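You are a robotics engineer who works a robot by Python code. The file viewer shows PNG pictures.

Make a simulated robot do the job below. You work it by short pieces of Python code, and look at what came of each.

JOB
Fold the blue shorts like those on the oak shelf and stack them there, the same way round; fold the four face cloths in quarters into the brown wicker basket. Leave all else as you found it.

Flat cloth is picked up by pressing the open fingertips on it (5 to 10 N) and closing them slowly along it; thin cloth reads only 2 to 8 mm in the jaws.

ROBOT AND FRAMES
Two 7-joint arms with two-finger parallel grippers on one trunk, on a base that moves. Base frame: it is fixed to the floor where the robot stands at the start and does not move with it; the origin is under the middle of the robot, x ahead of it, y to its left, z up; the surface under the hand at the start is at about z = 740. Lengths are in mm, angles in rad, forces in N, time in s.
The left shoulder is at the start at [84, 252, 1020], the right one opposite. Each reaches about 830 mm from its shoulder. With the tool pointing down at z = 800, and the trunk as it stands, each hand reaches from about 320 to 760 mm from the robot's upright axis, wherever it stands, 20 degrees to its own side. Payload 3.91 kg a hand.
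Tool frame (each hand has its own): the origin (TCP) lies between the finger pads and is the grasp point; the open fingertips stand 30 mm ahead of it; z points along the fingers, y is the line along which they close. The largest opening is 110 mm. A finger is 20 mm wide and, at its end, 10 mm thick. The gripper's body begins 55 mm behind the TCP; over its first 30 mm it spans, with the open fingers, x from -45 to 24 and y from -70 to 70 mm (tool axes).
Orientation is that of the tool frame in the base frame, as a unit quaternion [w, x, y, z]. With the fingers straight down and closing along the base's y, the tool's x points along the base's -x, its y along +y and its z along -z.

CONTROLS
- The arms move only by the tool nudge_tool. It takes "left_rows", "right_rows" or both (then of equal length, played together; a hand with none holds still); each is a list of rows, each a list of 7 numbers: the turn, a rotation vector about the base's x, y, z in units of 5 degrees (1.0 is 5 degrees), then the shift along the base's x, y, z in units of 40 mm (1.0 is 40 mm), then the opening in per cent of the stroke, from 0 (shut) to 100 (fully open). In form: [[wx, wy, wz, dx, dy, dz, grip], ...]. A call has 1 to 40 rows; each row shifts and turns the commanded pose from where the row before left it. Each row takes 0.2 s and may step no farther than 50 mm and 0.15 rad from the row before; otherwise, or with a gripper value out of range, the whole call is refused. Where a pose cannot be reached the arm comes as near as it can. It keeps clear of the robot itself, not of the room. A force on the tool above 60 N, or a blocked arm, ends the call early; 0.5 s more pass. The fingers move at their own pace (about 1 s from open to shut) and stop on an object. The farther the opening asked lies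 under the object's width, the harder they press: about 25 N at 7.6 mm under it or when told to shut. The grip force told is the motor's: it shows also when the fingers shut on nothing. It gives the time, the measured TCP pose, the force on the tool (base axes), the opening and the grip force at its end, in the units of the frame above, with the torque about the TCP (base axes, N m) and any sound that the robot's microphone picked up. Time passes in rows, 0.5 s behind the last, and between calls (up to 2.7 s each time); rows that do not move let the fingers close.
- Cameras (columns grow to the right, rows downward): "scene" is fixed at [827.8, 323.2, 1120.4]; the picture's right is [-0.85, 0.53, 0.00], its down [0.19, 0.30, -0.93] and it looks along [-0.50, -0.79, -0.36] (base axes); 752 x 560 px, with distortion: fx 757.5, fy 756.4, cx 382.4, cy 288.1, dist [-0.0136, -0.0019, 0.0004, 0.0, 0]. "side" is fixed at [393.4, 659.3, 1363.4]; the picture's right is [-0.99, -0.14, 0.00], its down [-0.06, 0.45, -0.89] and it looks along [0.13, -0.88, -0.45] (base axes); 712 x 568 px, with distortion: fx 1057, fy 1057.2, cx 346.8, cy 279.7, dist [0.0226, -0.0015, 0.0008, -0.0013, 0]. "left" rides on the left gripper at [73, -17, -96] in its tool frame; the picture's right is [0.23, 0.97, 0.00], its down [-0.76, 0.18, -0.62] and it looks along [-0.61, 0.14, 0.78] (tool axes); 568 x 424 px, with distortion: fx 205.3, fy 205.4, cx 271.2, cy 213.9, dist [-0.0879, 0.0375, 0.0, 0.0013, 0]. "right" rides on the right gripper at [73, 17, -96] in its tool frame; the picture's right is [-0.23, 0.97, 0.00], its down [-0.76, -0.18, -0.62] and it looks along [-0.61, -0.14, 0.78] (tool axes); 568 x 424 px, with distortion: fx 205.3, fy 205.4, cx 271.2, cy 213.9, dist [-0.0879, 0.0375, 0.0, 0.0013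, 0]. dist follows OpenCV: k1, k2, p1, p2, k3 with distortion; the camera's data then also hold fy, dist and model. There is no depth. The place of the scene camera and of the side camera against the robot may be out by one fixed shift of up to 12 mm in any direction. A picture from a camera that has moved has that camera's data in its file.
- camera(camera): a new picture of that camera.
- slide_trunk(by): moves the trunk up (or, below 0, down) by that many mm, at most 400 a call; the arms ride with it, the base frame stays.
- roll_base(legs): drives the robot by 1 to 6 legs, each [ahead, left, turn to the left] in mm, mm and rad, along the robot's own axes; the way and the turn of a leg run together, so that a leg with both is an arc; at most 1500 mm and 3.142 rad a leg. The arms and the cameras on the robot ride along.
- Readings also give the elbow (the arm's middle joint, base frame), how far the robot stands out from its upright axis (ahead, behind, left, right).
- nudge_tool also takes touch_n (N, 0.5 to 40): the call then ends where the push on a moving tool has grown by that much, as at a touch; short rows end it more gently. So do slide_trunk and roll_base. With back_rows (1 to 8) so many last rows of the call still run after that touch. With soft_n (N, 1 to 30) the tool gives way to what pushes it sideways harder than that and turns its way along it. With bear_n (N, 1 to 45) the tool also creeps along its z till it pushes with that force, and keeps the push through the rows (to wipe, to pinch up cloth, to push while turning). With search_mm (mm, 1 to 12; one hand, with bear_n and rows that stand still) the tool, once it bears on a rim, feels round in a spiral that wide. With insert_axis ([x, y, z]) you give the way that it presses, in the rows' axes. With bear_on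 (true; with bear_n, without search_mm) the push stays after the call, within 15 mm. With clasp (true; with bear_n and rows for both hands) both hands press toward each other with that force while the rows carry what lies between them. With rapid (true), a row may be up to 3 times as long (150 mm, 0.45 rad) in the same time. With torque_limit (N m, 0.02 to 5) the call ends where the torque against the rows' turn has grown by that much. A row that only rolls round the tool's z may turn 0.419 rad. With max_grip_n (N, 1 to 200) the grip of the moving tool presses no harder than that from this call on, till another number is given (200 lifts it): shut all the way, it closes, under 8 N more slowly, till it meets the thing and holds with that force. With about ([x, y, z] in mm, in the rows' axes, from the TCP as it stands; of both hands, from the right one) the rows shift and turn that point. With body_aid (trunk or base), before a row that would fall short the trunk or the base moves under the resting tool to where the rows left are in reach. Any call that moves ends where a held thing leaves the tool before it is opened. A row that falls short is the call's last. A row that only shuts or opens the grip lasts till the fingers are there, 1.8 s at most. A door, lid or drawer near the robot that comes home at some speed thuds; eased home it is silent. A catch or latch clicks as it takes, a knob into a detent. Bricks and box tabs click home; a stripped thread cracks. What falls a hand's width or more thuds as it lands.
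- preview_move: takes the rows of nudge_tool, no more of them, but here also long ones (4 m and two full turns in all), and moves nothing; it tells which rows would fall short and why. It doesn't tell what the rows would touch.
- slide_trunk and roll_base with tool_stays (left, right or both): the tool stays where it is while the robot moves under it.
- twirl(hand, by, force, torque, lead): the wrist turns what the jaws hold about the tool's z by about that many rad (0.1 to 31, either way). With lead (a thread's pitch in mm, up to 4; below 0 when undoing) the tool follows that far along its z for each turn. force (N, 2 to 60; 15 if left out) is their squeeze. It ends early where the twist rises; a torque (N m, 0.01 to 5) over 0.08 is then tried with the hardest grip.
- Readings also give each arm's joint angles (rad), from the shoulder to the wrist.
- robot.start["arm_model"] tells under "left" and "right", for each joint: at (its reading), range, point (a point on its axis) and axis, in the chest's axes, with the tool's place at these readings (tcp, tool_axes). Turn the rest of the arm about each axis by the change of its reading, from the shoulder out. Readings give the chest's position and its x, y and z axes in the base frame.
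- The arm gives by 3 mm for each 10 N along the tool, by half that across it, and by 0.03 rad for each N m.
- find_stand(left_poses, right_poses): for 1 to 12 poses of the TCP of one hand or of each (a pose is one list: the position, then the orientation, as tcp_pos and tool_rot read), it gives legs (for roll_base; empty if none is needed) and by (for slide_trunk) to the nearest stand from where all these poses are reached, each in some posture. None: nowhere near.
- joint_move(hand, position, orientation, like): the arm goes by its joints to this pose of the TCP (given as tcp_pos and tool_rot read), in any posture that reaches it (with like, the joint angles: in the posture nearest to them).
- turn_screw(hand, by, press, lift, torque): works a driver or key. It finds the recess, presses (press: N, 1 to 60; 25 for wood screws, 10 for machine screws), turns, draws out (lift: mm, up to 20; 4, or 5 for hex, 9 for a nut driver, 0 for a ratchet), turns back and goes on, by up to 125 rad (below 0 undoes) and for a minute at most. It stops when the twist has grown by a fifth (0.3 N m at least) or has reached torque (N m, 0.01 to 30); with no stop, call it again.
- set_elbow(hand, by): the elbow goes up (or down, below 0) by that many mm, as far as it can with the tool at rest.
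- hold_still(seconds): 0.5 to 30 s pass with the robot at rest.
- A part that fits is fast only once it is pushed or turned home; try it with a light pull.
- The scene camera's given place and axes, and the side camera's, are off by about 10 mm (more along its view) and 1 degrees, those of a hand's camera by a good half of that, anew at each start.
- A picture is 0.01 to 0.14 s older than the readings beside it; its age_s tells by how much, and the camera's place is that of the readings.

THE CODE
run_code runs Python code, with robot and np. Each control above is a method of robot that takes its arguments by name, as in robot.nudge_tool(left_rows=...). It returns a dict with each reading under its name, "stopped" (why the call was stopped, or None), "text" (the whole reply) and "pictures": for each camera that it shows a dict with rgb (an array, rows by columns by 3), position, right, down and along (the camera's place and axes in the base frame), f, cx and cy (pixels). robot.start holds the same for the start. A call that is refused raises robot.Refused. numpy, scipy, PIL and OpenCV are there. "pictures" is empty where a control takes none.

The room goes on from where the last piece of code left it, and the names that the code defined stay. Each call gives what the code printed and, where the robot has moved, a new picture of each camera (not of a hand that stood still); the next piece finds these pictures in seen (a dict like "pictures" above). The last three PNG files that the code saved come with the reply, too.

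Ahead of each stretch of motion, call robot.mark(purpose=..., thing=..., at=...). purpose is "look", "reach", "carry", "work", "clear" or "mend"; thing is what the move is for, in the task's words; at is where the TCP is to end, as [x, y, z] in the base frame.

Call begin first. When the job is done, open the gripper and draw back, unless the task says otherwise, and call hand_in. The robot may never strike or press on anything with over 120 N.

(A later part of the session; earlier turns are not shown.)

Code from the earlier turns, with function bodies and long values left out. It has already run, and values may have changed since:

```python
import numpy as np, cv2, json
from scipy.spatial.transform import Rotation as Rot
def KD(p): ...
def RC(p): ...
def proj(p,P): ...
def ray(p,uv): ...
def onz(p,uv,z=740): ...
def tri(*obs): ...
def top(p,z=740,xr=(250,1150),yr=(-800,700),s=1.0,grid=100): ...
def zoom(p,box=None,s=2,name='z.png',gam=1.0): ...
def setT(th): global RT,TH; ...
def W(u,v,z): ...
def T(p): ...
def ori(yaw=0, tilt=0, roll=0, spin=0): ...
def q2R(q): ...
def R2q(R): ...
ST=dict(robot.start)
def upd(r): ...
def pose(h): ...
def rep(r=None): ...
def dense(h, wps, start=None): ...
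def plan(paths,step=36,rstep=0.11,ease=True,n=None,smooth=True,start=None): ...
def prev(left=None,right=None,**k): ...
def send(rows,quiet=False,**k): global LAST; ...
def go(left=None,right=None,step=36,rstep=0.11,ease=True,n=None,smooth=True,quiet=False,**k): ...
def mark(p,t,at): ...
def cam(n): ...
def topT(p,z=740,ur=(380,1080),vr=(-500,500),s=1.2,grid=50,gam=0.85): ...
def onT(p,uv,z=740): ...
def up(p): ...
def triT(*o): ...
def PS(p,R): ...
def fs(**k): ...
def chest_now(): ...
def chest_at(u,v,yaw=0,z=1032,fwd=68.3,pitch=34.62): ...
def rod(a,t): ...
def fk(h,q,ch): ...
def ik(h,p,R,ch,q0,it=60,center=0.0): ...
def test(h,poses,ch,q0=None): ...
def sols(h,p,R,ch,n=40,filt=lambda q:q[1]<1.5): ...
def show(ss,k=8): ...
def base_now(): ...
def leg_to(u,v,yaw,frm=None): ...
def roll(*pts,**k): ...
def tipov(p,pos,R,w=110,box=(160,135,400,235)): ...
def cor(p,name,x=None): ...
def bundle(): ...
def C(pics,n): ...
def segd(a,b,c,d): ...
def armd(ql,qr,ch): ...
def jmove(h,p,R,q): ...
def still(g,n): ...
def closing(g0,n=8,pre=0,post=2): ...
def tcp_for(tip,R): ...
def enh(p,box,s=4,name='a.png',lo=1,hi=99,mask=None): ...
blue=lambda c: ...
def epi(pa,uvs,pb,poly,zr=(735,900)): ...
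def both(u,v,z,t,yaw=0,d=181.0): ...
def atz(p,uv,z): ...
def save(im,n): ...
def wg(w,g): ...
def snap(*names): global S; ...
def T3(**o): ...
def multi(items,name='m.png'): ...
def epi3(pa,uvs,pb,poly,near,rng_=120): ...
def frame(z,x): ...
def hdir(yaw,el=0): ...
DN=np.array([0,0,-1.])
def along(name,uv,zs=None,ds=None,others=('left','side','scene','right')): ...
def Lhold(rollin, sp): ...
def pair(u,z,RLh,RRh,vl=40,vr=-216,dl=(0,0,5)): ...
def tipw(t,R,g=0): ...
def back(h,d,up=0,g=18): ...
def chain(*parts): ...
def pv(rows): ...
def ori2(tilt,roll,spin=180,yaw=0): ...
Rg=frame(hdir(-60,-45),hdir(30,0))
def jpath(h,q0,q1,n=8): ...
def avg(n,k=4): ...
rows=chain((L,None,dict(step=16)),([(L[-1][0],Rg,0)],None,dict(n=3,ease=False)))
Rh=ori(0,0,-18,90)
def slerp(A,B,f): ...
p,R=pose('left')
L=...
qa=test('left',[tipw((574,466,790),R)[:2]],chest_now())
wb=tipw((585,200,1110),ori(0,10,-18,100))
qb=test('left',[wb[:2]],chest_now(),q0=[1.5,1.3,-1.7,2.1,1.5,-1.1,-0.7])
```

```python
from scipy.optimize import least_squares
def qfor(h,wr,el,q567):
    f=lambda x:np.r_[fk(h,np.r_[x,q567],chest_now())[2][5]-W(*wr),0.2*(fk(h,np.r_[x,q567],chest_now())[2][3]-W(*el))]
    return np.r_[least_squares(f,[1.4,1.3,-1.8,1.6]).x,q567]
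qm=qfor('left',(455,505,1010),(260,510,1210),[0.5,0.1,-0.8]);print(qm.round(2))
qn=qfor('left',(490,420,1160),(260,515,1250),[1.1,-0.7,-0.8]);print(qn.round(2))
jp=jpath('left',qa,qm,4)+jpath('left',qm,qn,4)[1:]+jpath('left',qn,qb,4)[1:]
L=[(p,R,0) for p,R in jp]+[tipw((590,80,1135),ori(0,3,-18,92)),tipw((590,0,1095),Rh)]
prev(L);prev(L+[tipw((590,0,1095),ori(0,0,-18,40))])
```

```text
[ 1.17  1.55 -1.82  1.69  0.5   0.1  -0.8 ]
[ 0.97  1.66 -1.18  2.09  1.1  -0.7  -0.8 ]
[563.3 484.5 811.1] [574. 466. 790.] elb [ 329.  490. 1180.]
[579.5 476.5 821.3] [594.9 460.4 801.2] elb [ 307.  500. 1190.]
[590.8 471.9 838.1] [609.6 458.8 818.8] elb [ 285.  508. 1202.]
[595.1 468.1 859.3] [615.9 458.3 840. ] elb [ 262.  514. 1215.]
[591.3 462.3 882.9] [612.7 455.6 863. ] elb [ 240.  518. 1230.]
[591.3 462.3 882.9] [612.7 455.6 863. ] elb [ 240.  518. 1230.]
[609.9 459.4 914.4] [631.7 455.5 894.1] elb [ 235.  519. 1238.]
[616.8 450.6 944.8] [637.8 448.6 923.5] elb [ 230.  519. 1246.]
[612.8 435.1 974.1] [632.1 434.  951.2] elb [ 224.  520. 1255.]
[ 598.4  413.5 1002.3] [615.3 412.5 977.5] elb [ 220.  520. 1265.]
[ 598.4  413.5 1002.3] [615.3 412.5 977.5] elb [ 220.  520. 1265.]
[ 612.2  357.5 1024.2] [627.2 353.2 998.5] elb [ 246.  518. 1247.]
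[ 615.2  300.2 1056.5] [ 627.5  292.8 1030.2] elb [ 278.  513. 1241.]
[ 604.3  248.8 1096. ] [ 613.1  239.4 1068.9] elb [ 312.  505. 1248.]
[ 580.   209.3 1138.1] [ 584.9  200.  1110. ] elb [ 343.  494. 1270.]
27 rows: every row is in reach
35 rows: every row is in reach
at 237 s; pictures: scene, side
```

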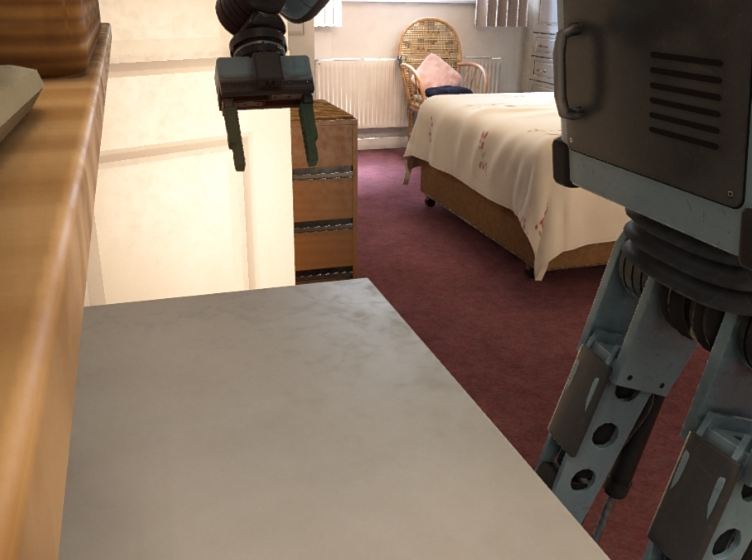

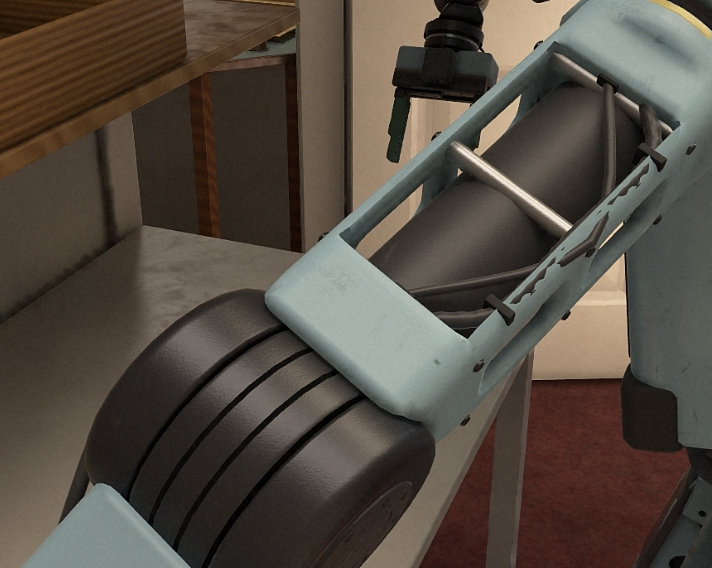

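```python
du=W(1,0,0)
sel=[(0,0),(2,-15),(4,-28),(6,-38),(8,-28),(11,-33),(13,-12)]
L=[(jp[i][0]+du*o,jp[i][1],0) for i,o in sel]+[tipw((590,100,1125),ori(0,3,-18,92)),tipw((590,0,1090),Rh)]
r1=prev(L);r2=prev(L+[tipw((590,0,1090),ori(0,0,-18,40))])
if 'fall short' not in r1['text']+r2['text']:
    mark('carry','pink face cloth',L[-1][0]);go(L,step=36,rstep=0.12)
    snap();multi([('scene',None,1.2,0.85),('side',None,1.2,0.85)],'m.png')
```

```text
Traceback (most recent call last):
  File "code109", line 3, in <module>
    L=[(jp[i][0]+du*o,jp[i][1],0) for i,o in sel]+[tipw((590,100,1125),ori(0,3,-18,92)),tipw((590,0,1090),Rh)]
        ~~^^^
IndexError: list index out of range
at 237 s; pictures: none, as the robot has not moved
```

```python
sel=[(0,0),(2,-15),(4,-22),(6,-40),(8,-22),(10,-36),(12,0)]
L=[(jp[i][0]+du*o,jp[i][1],0) for i,o in sel]+[tipw((588,100,1125),ori(0,3,-18,92)),tipw((590,0,1090),Rh)]
r1=prev(L);r2=prev(L+[tipw((590,0,1090),ori(0,0,-18,40))])
if 'fall short' not in r1['text']+r2['text']:
    mark('carry','pink face cloth',L[-1][0]);go(L,step=36,rstep=0.12)
    snap();multi([('scene',None,1.2,0.85),('side',None,1.2,0.85)],'m.png')
```

```text
27 rows: every row is in reach
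35 rows: every row is in reach
t 242.4 stopped: None
  left uvz [ 589.6    7.6 1116.1] z [ 0.   -0.31 -0.95] y [ 1. -0.  0.] F [-0.5  0.5  0.1] w 2.9 gf 19.7 elb [ 492.7  358.4 1321. ] q [ 1.97  0.63 -1.74  2.    1.82 -1.16 -0.24]
  right uvz [ 560.7 -370.5  950.1] z [-0.01  0.57 -0.82] y [-1.   -0.01  0.01] F [ 0.2  0.1 -0.1] w 75.3 gf 0.0 elb [ 326.5 -632.5 1232.1] q [ 1.6   1.31 -1.9   1.95  1.99 -0.87 -1.23]
at 244 s; pictures: scene, left, side, m_77.png
```

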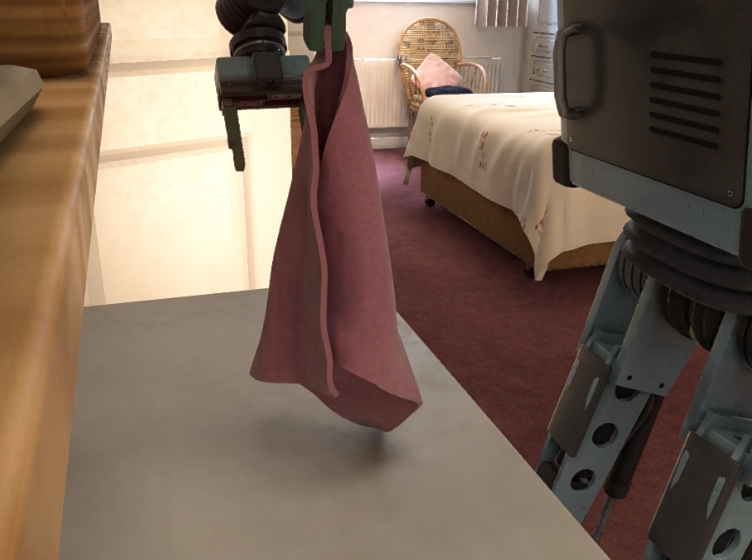

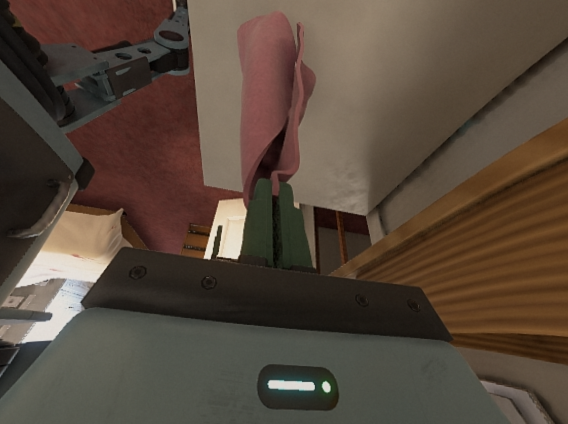

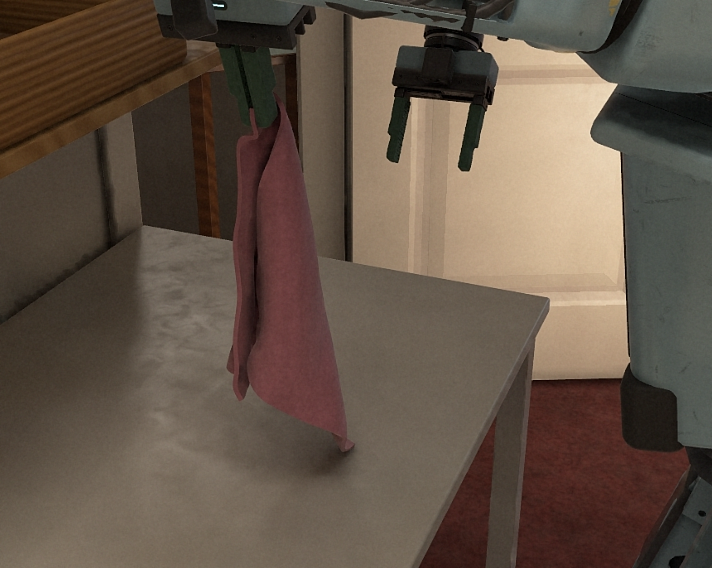

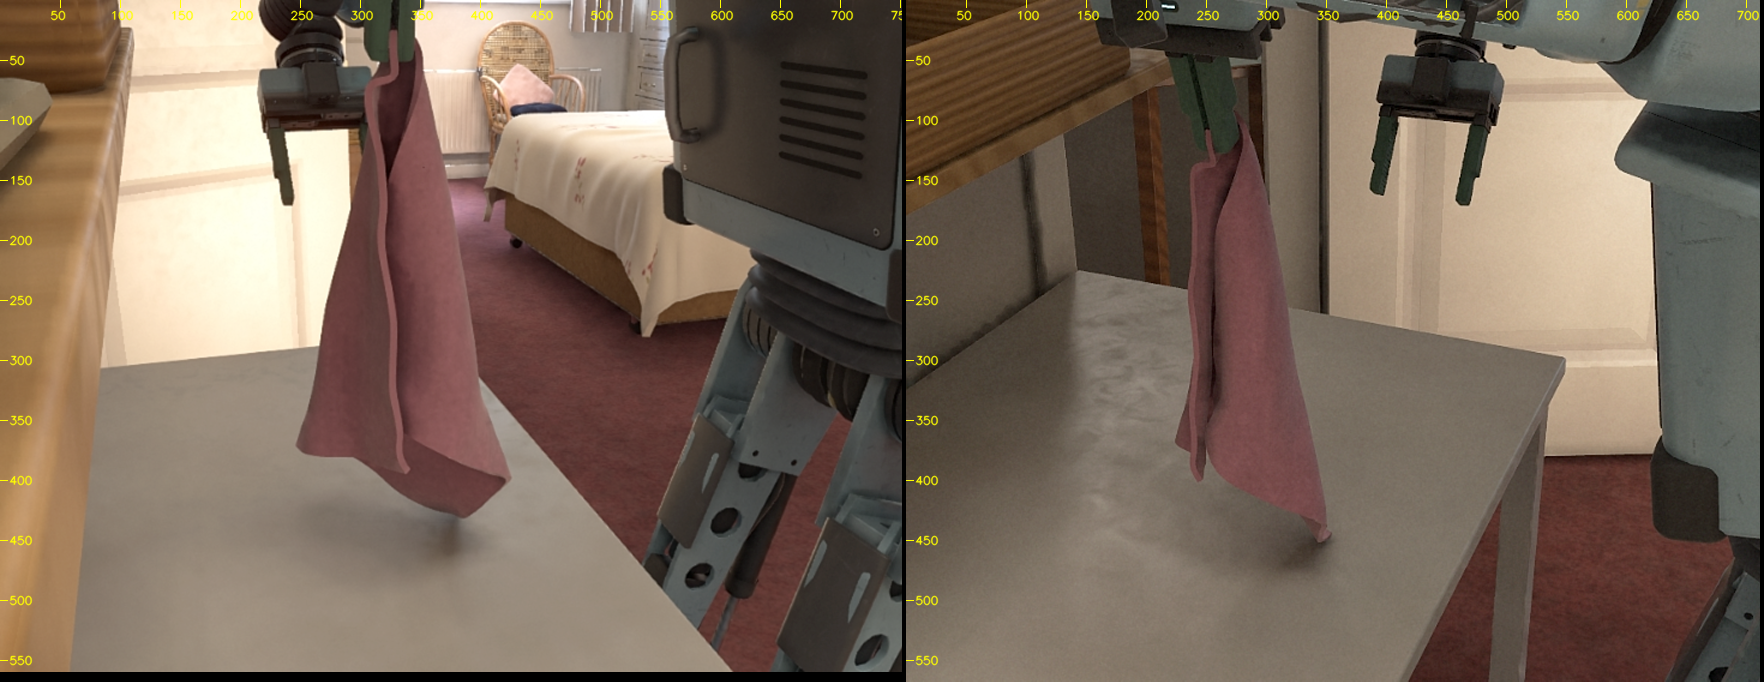

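```python
S={k:avg(k) for k in('left','right','side','scene')}
multi([('scene',(220,0,450,460),2.8,0.8),('side',(200,60,380,480),3,0.7)],'m.png')
multi([('left',(210,0,350,220),5,0.8),('right',(150,150,420,320),4,0.8)],'m2.png')
T3(scene=(336,392),side=(242,398),left=(299,24))
```

```text
[595.9  46.  842.7] [1.8, 0.9, 2.5]
at 244 s; pictures: m_78.png, m2_79.png
```

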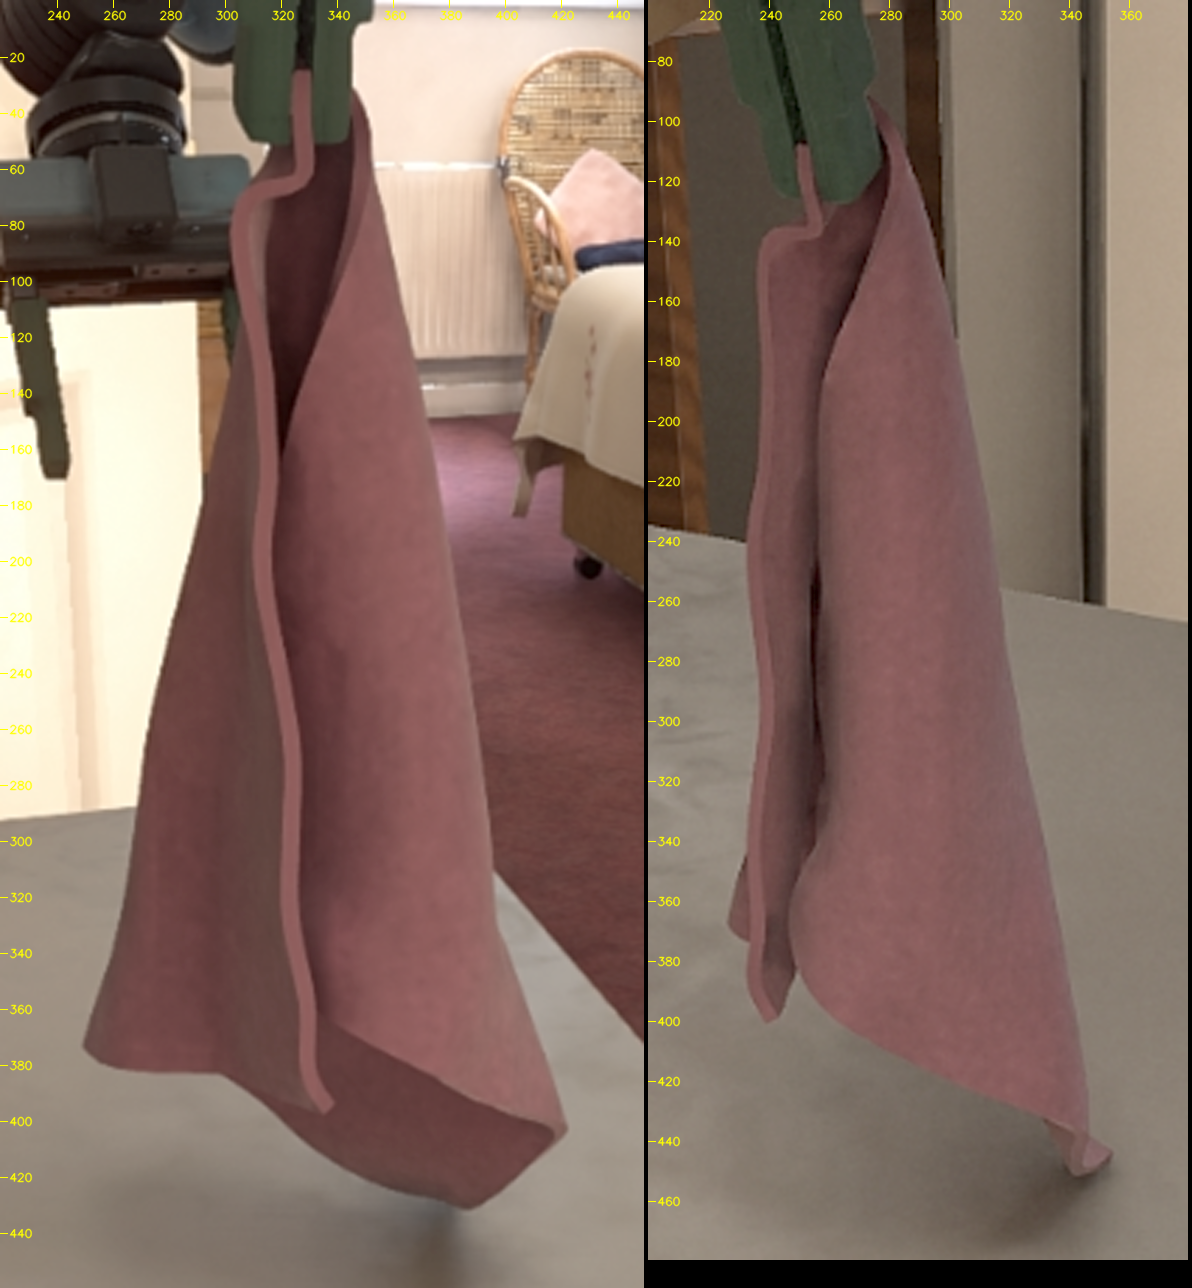

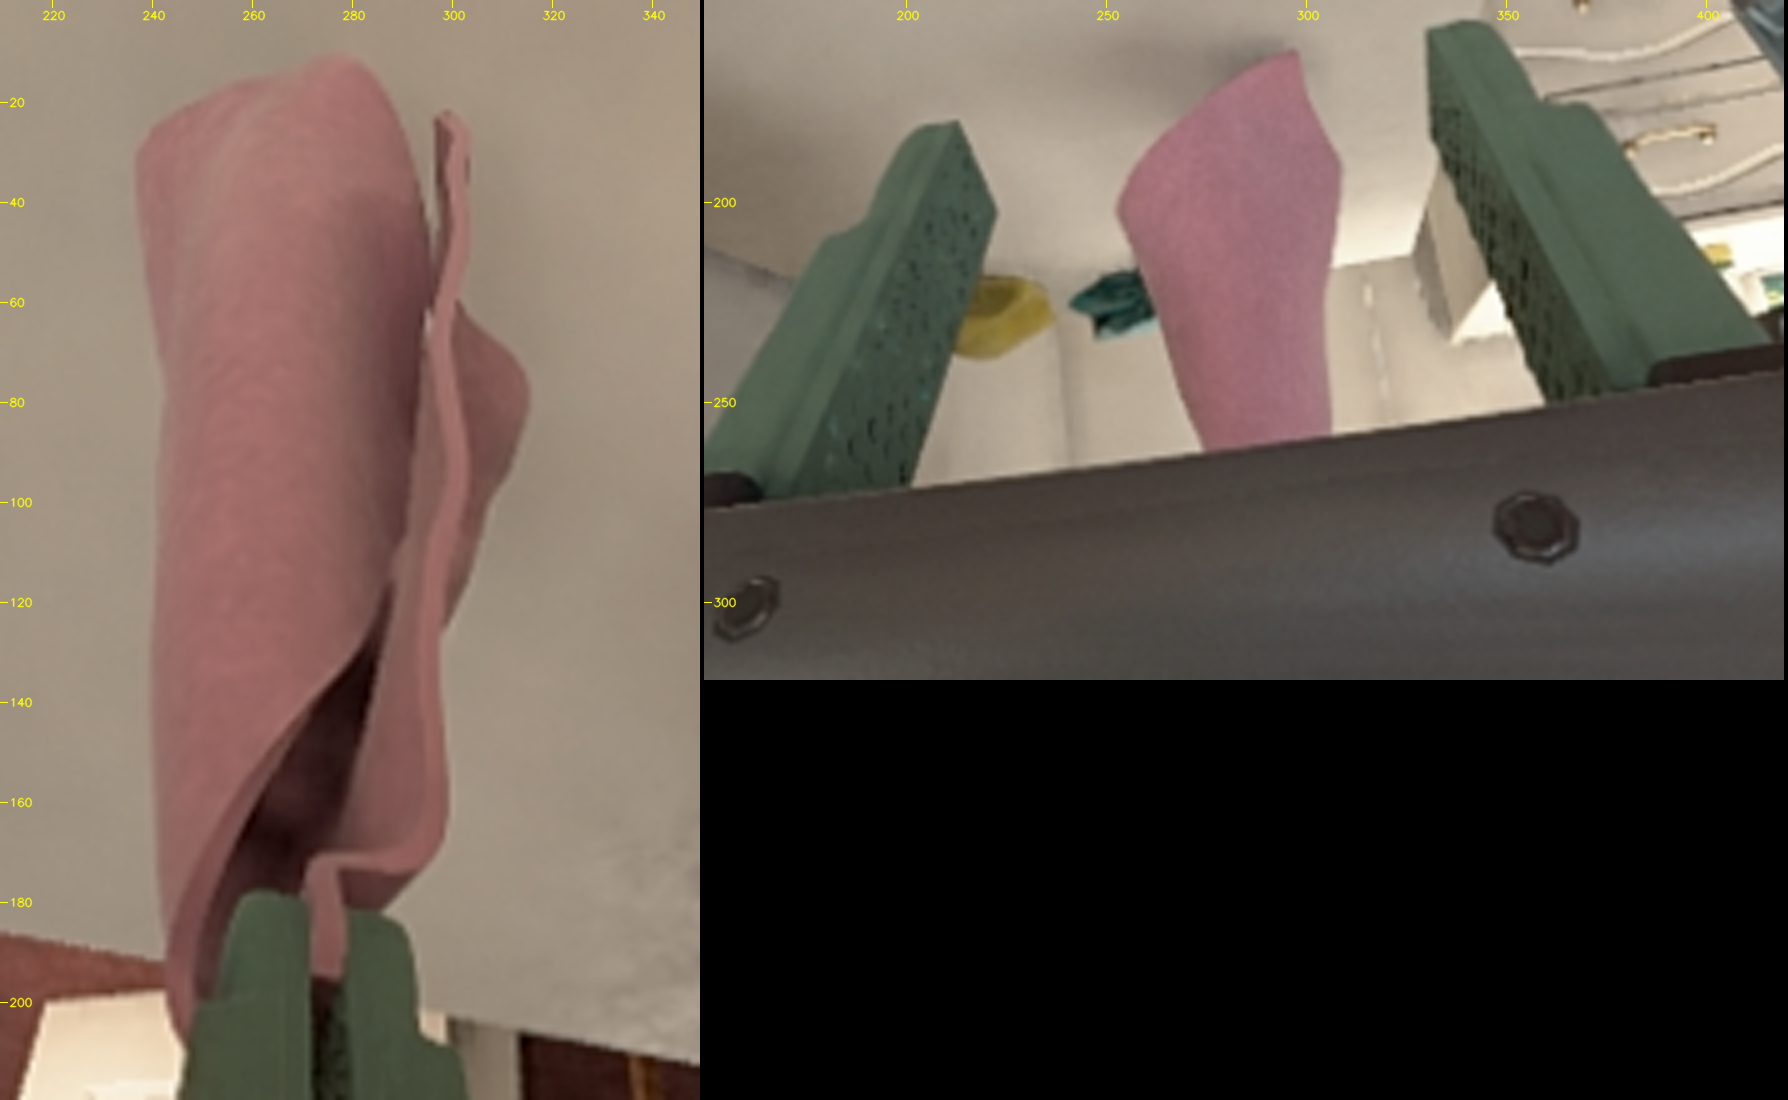

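```python
print(triT((S['scene'],(386,431)),(S['side'],(343,450)),(S['right'],(297,163))))
seq=[tipw((590,15,1085),ori(0,0,-12,40)),tipw((590,30,1075),ori(0,0,-8,-15)),tipw((590,45,1062),ori(0,0,-5,-62)),
     tipw((600,60,1050),ori(0,0,-50,-75)),tipw((462,60,880),ori(0,0,-50,-75)),tipw((720,60,760),ori(0,0,-50,-75)),tipw((720,60,760),ori(20,-20,-50,-75))]
test('left',[w[:2] for w in seq],chest_now())
Rr0=frame(hdir(62,-14),DN)
test('right',[tipw((520,-90,850),Rr0)[:2],tipw((570,10,820),Rr0)[:2],tipw((600,-190,1050),ori(0,0,18,-90))[:2]],chest_now())
```

```text
(array([531.9, -47.2, 738.8]), [8.6, 5.3, 5.3])
left [ 590.    21.2 1114.3] err 0.0 0.0 q [ 2.06  0.6  -1.83  1.99  1.86 -1.2   0.62] elbow [ 491.  350. 1346.] wrist [ 590.   61. 1300.]
left [ 590.    34.2 1104.7] err 0.0 0.0 q [ 2.14  0.57 -1.95  2.    1.88 -1.17  1.57] elbow [ 488.  342. 1366.] wrist [ 590.   61. 1293.]
left [ 590.    47.6 1091.9] err 0.0 0.0 q [ 2.21  0.54 -2.07  2.01  1.9  -1.12  2.37] elbow [ 484.  336. 1383.] wrist [ 590.   64. 1281.]
left [ 600.    83.  1069.3] err 0.0 0.0 q [ 1.82  1.04 -1.9   2.02  2.25 -0.7   1.86] elbow [ 408.  458. 1265.] wrist [ 600.  229. 1192.]
left [462.   83.  899.3] err 0.0 0.0 q [ 1.53  1.07 -2.24  2.21  1.78 -0.21  1.89] elbow [ 388.  467. 1203.] wrist [ 462.  229. 1022.]
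left [720.   83.  779.3] err 0.0 0.0 q [ 1.06  0.42 -1.44  0.74  2.29 -0.97  1.08] elbow [ 467.  295. 1065.] wrist [720. 229. 902.]
left [718.3  83.9 778.1] err 0.0 0.0 q [ 1.04  0.46 -1.45  0.79  2.39 -0.91  1.51] elbow [ 460.  306. 1062.] wrist [708. 235. 893.]
right [ 506.3 -115.7  857.3] err 0.0 0.0 q [ 0.66  0.83 -1.56  1.95  1.67  0.27 -1.02] elbow [ 338. -543. 1040.] wrist [ 420. -278.  903.]
right [556.3 -15.7 827.3] err 0.0 0.0 q [ 0.69  0.49 -1.52  1.65  1.87  0.22 -1.2 ] elbow [ 377. -448.  993.] wrist [ 470. -178.  873.]
right [ 600.  -199.3 1078.5] err 0.1 0.0 q [ 1.64  0.8  -1.47  2.03  1.65 -1.34 -0.35] elbow [ 468. -536. 1239.] wrist [ 600. -258. 1259.]
at 244 s; pictures: none, as the robot has not moved
```

```python
L=[tipw((590,12,1098),ori(0,0,-12,40)),tipw((590,30,1096),ori(0,0,-8,-20)),tipw((590,45,1066),ori(0,0,-5,-62))]
p,R=pose('right')
Rr=[tipw((535,-290,905),slerp(R,Rr0,0.35),60),tipw((505,-195,870),slerp(R,Rr0,0.8),50),tipw((505,-105,850),Rr0,40)]
r=prev(L,Rr,rstep=0.12)
if 'fall short' not in r['text']:
    mark('reach','pink face cloth',Rr[-1][0]);go(L,Rr,rstep=0.12)
    S={k:avg(k,2) for k in('left','right','side','scene')}
    multi([('scene',(220,0,520,500),2.4,0.8),('side',(180,60,480,520),2.6,0.7)],'m.png')
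    multi([('right',(130,60,450,320),4,0.8)],'m2.png')
```

```text
24 rows: every row is in reach
t 249.6 stopped: None
  left uvz [ 590.1   48.5 1096.1] z [-0.   -0.09 -1.  ] y [-0.88  0.46 -0.04] F [-0.1  0.7 -0.4] w 2.9 gf 20.4 elb [ 481.   336.  1388.9] q [ 2.23  0.54 -2.09  2.    1.92 -1.11  2.36]
  right uvz [ 491.7 -130.8  857.5] z [ 0.46  0.85 -0.24] y [-0.88  0.48 -0.  ] F [-0.1 -0.1 -0.5] w 44.5 gf 0.1 elb [ 247.8 -538.6 1006. ] q [ 0.22  0.8  -1.04  1.99  2.38 -0.03 -1.93]
at 254 s; pictures: scene, right, left, side, m_80.png, m2_81.png
```

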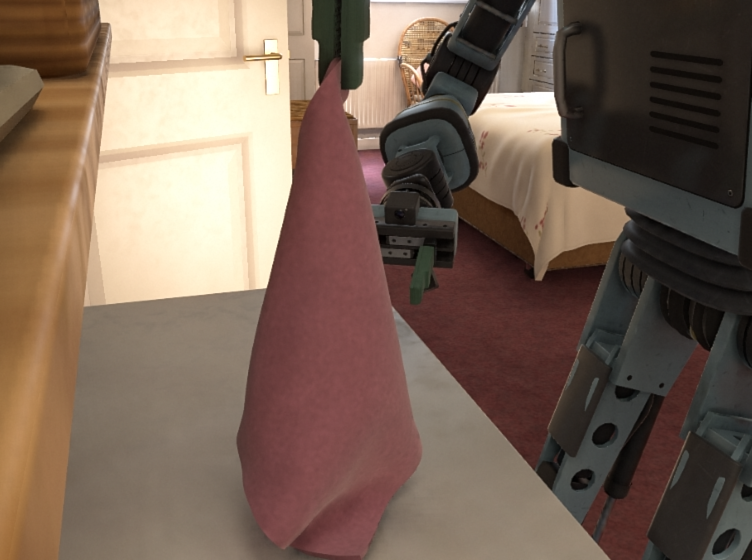

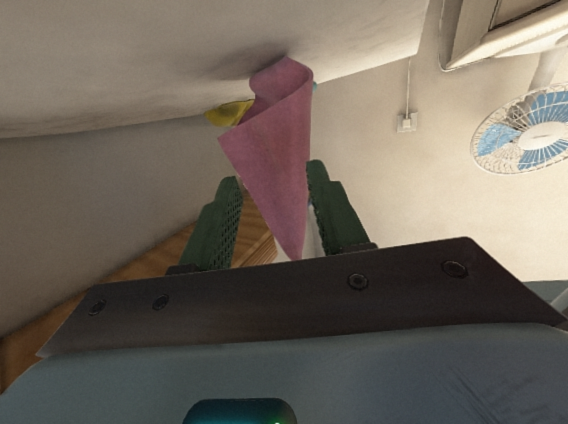

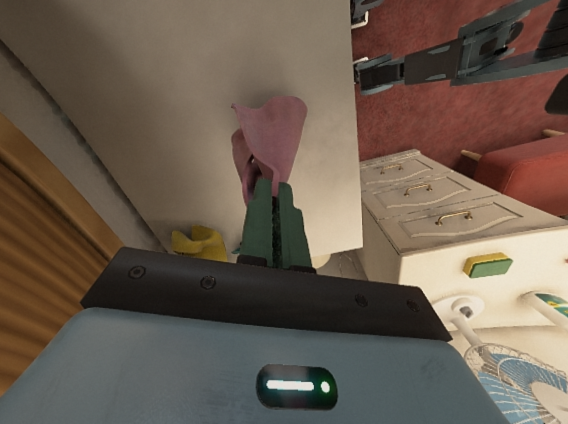

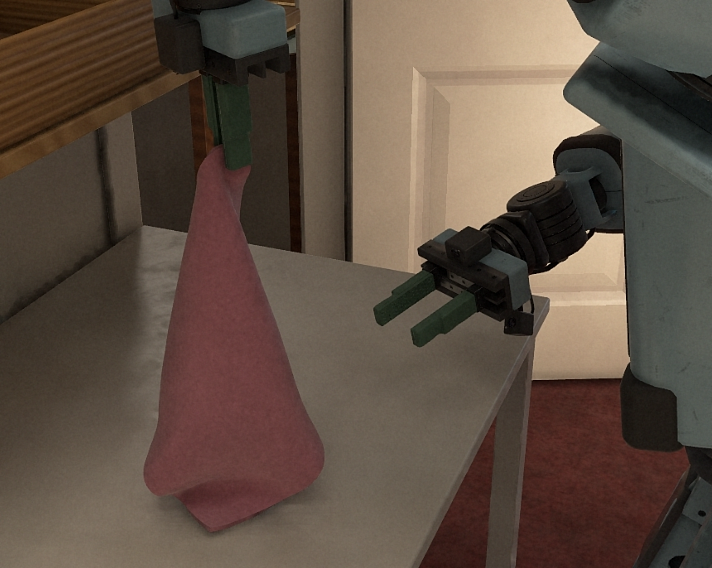

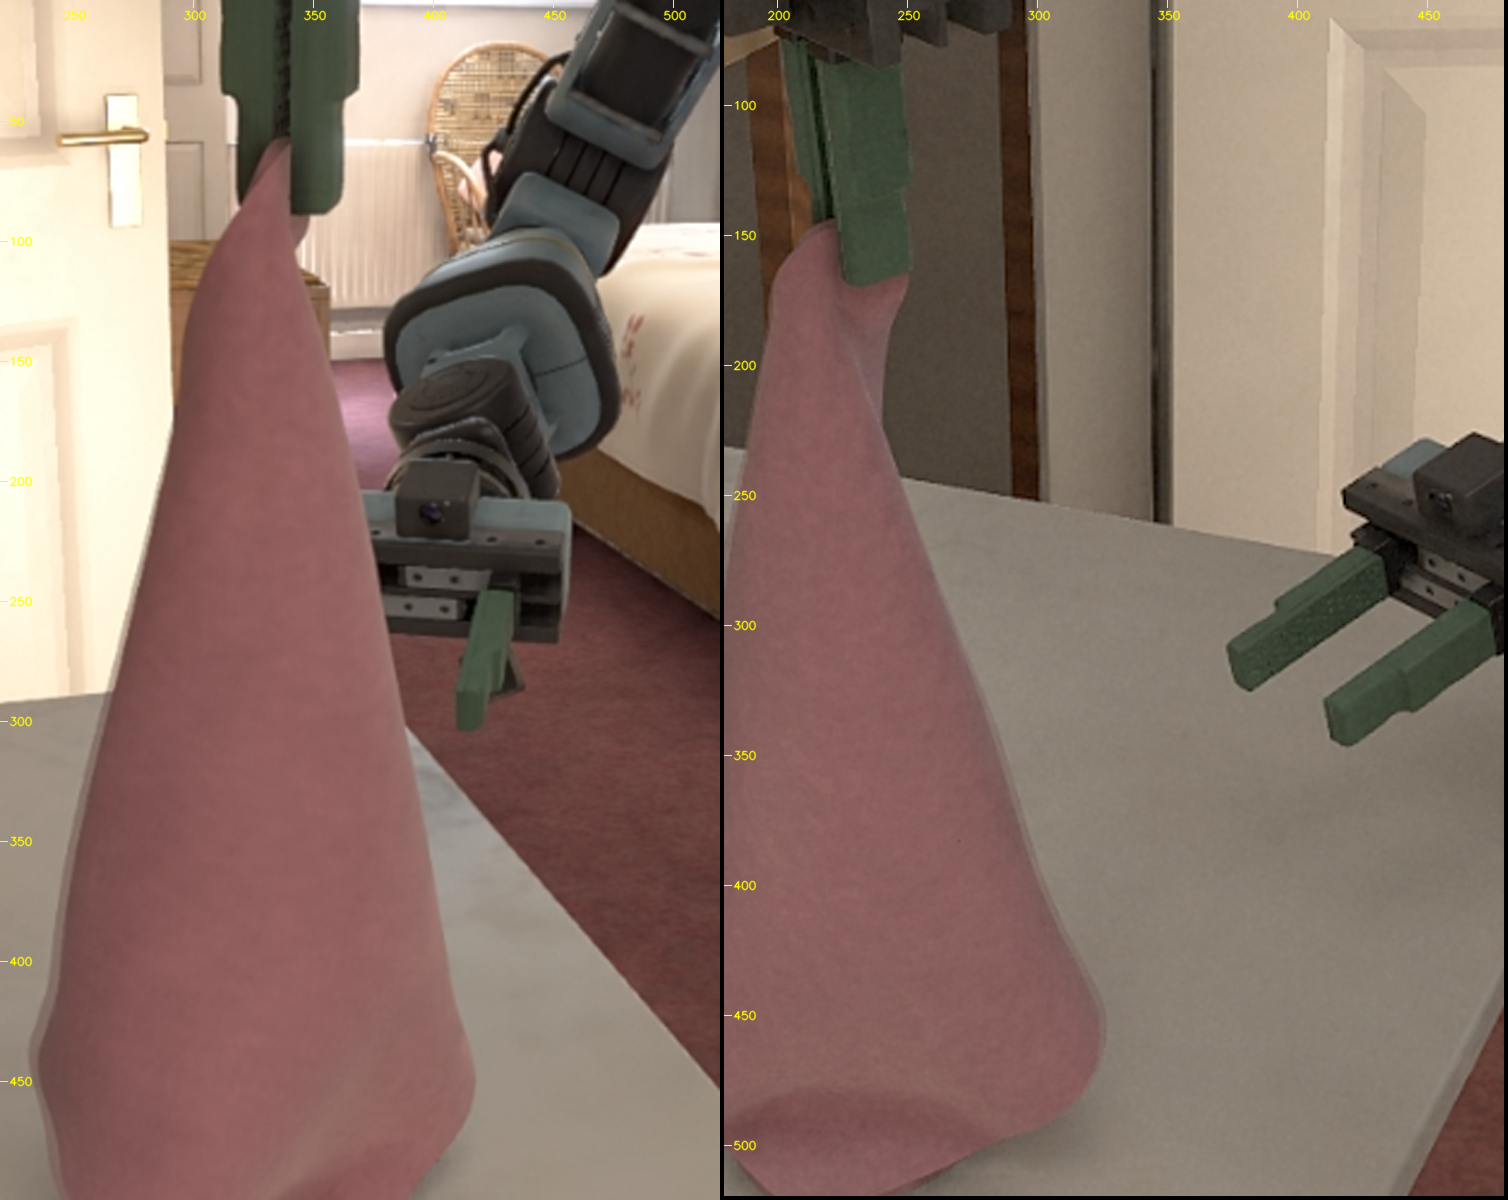

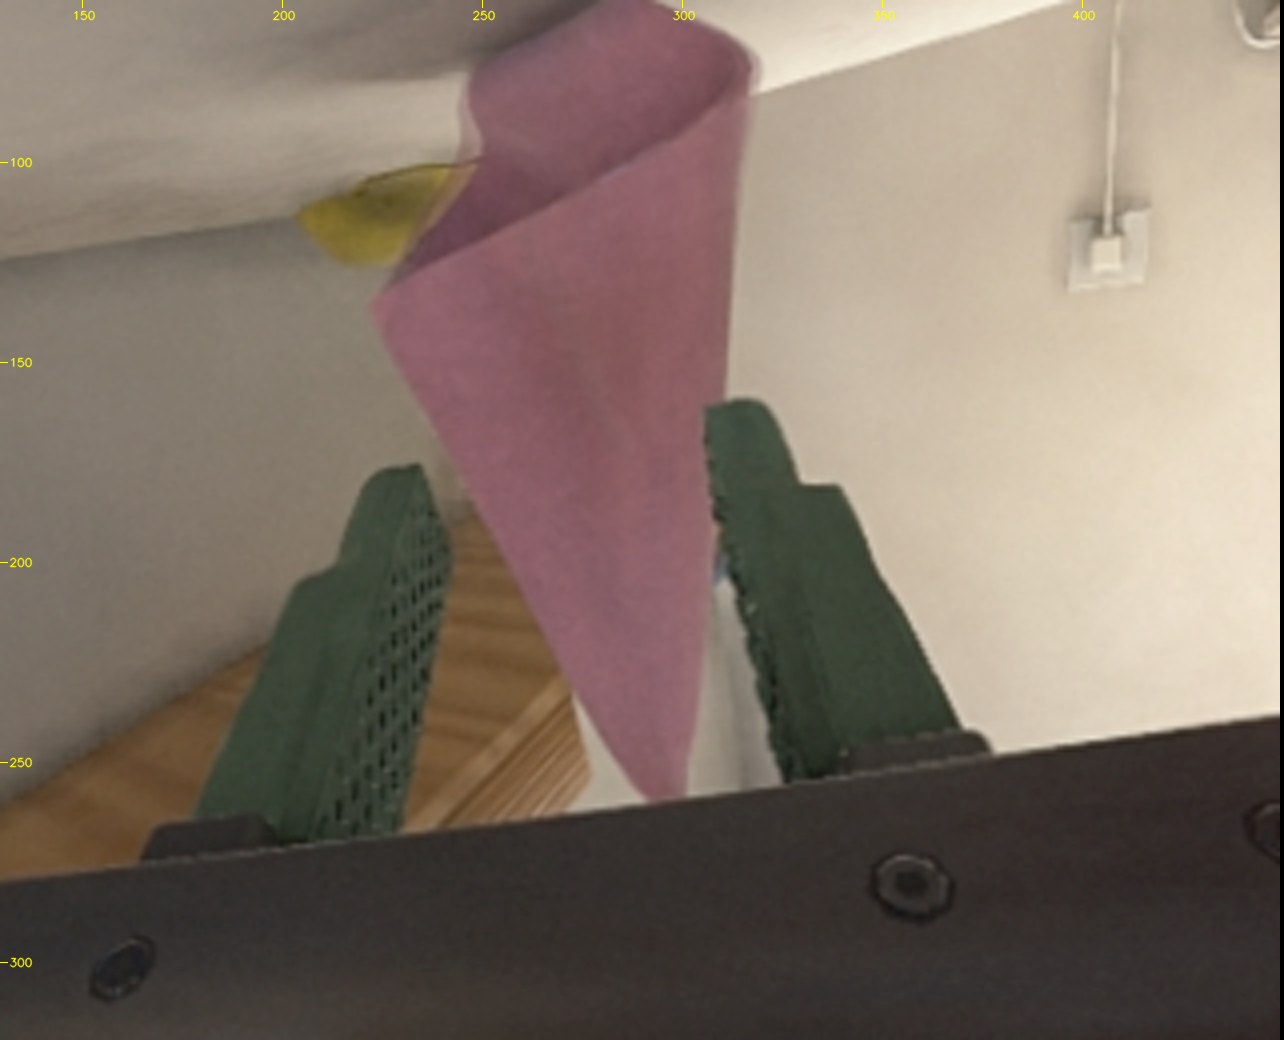

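```python
S={k:cor(cam(k),k) for k in('left','right')}
multi([('left',(200,70,340,220),5,0.8),('right',(180,40,340,270),4,0.8)],'m2.png')
def pinkmask(p): 
    c=p['rgb'].astype(float);return (c[...,0]>1.3*c[...,1])&(c[...,2]>1.05*c[...,1])
for i in range(5):
    r=robot.camera(camera='right');m=pinkmask(r['pictures']['right'])[100:170,180:300];ys,xs=np.nonzero(m);j=xs.argmin();print(r.get('time'),xs[j]+180,ys[xs<=xs[j]].mean()+100)
```

```text
None 223 138.0
None 223 137.0
None 224 137.5
None 223 137.0
None 224 136.5
at 255 s; pictures: m2_82.png
```

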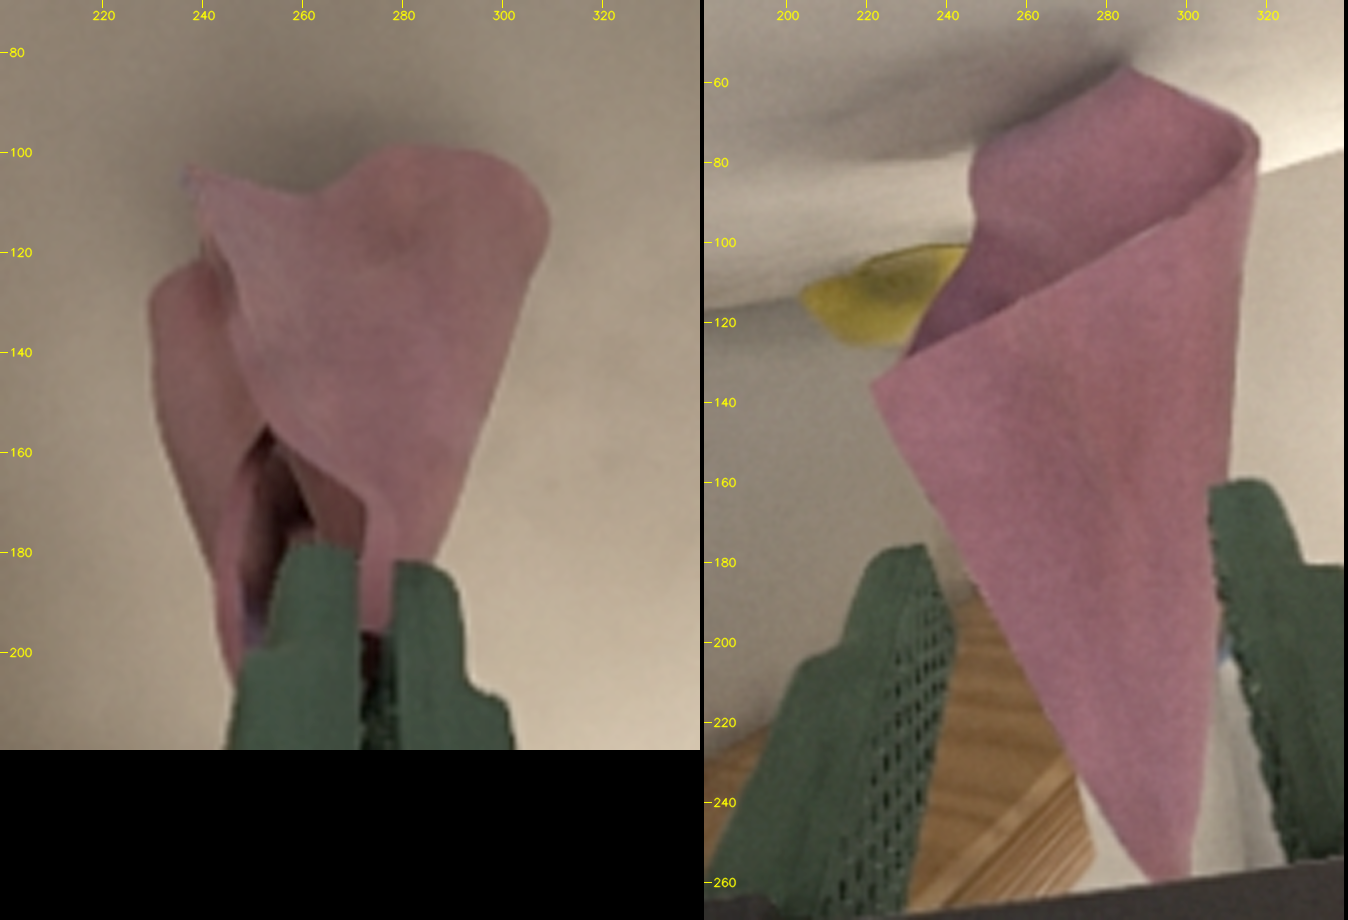

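```python
A=T3(left=(237,104),right=(221.5,136))
print('lower edge');epi3(S['right'],[(232,131),(245,124),(260,116),(280,104),(300,91)],S['left'],[(237,103),(248,106),(262,108),(270,102),(280,98),(295,100),(306,106),(310,115)],A)
print('upper edge');epi3(S['right'],[(230,152),(240,172),(252,195),(265,220)],S['left'],[(237,106),(241,115),(246,126),(249,142),(254,155),(272,168)],A)
```

```text
[639.2  -7.6 814. ] [0.4, 0.4]
lower edge
(232, 131) [625.3  -0.9 811.1] 0.1
(245, 124) [608.1   7.6 806.6] 0.1
(260, 116) [580.9   5.4 802.4] 0.1
(280, 104) [553.5   9.4 795.5] 0.1
(300, 91) [532.9  22.  787.2] 0.1
upper edge
(230, 152) [635.8  -4.2 836.7] 0.0
(240, 172) [630.1  -1.3 866.3] 0.1
(252, 195) [622.8   2.9 902.9] 0.1
(265, 220) [614.4   7.9 946.3] 0.1
at 255 s; pictures: none, as the robot has not moved
```

```python
L=[tipw((590,45,1068),ori(0,0,-5,14))]
r=prev(L,rstep=0.1)
if 'fall short' not in r['text']:
    mark('work','pink face cloth',L[-1][0]);go(L,rstep=0.1)
    snap('left','right')
    multi([('left',(200,70,340,220),5,0.8),('right',(200,40,360,270),4,0.8)],'m2.png')
```

```text
15 rows: every row is in reach
t 258.7 stopped: None
  left uvz [ 590.   47. 1097.] z [-0.   -0.09 -1.  ] y [ 0.25  0.97 -0.09] F [-0.7  0.3 -0.4] w 2.9 gf 20.2 elb [ 488.8  346.4 1362. ] q [ 2.14  0.58 -1.96  2.01  1.85 -1.21  1.06]
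  right uvz [ 491.7 -131.1  857.5] z [ 0.46  0.85 -0.24] y [-0.88  0.48 -0.  ] F [ 0.2 -0.  -0.6] w 44.5 gf 0.1 elb [ 249.4 -540.2 1006. ] q [ 0.22  0.8  -1.04  1.99  2.38 -0.02 -1.93]
at 259 s; pictures: scene, left, side, m2_83.png
```

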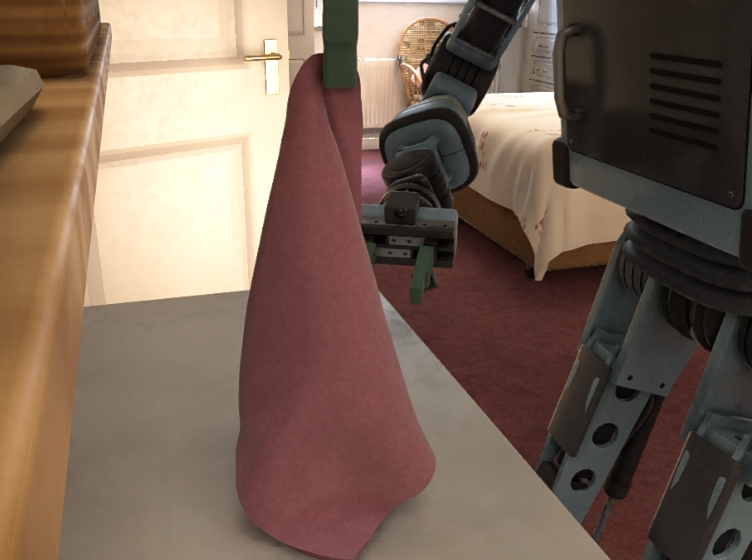

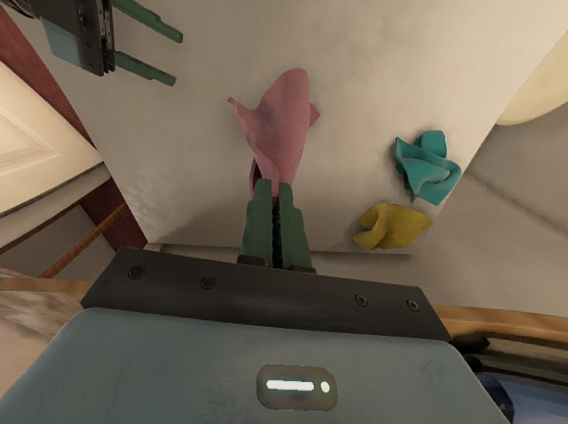

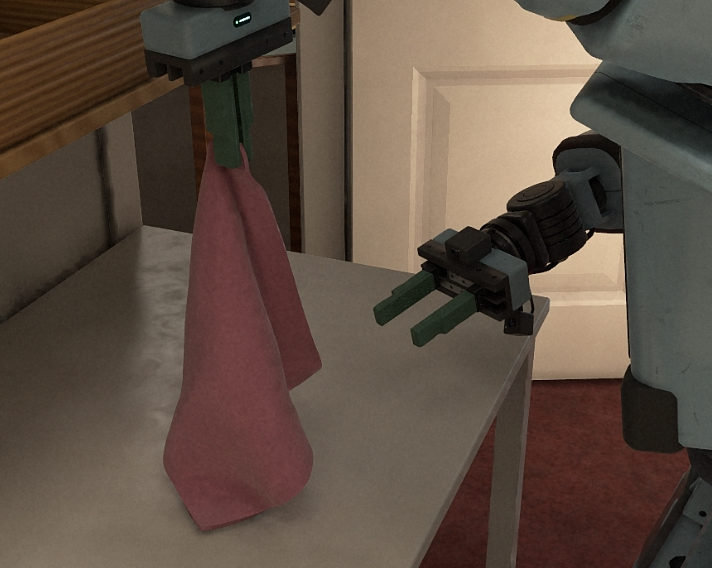

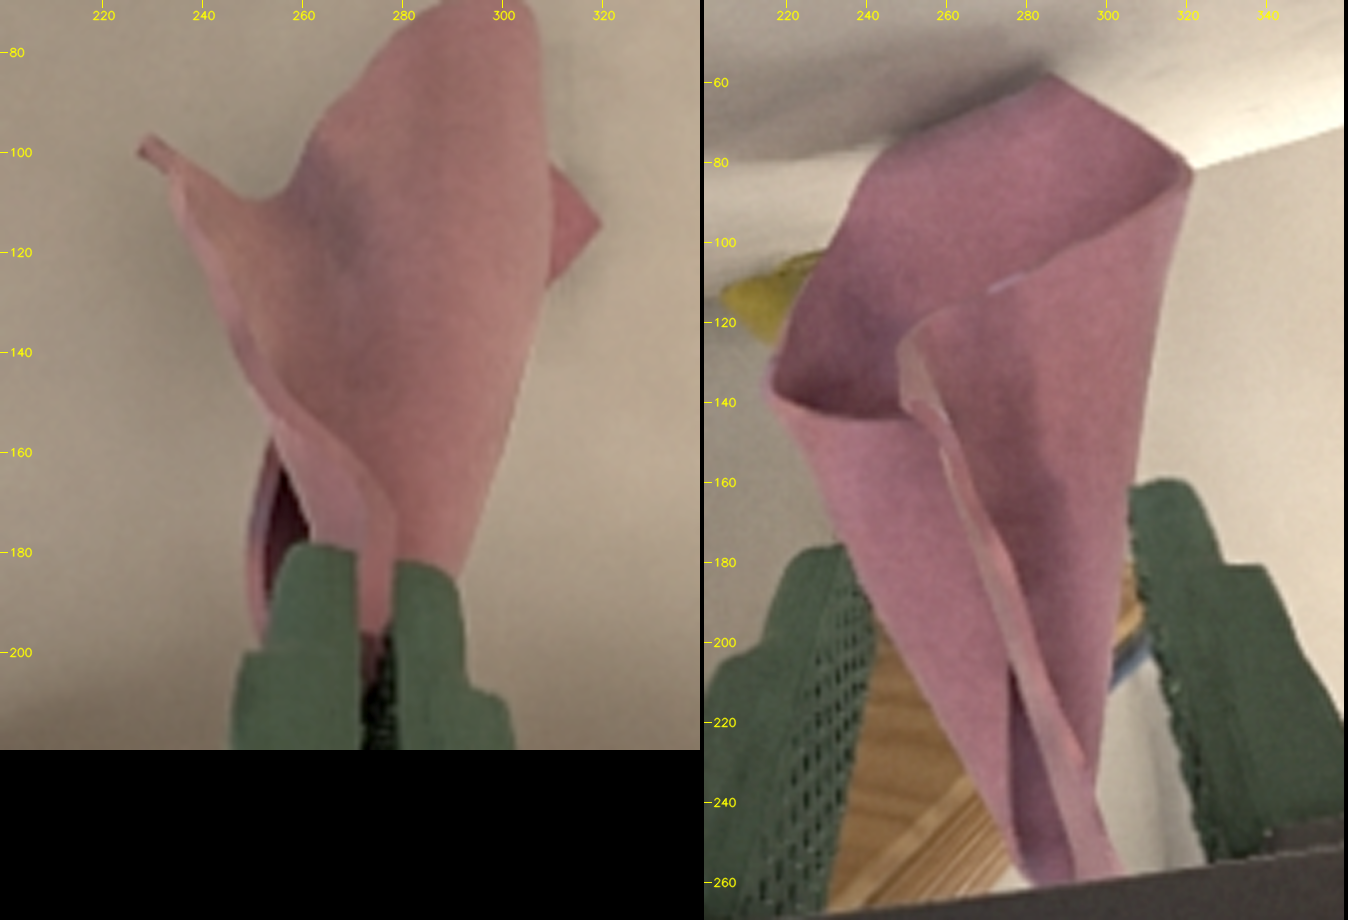

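```python
snap('left','right','side')
multi([('left',(200,70,340,220),4,0.8),('right',(200,40,360,270),3.5,0.8),('side',(230,280,350,420),5,0.7)],'m2.png')
A=T3(left=(228,98.5),right=(250,141),side=(321,369))
print('lower');epi3(S['left'],[(236,102),(243,107),(250,110)],S['side'],[(321,369),(288,390)],A)
print('upper');epi3(S['side'],[(315,345),(305,315),(290,265)],S['left'],[(228,98),(236,111),(243,127),(250,144),(262,160),(274,172)],A)
```

```text
[561.8 -47.7 825.8] [1.4, 0.3, 1.5]
lower
(236, 102) [569.  -34.8 822.2] 0.2
(243, 107) [578.  -24.9 816.5] 0.1
(250, 110) [582.7 -12.8 818.7] 4.0
upper
(315, 345) [560.5 -35.3 859.8] 0.1
(305, 315) [563.  -20.  898.9] 0.1
(290, 265) [5.665e+02 8.000e-01 9.581e+02] 0.1
at 259 s; pictures: m2_84.png
```

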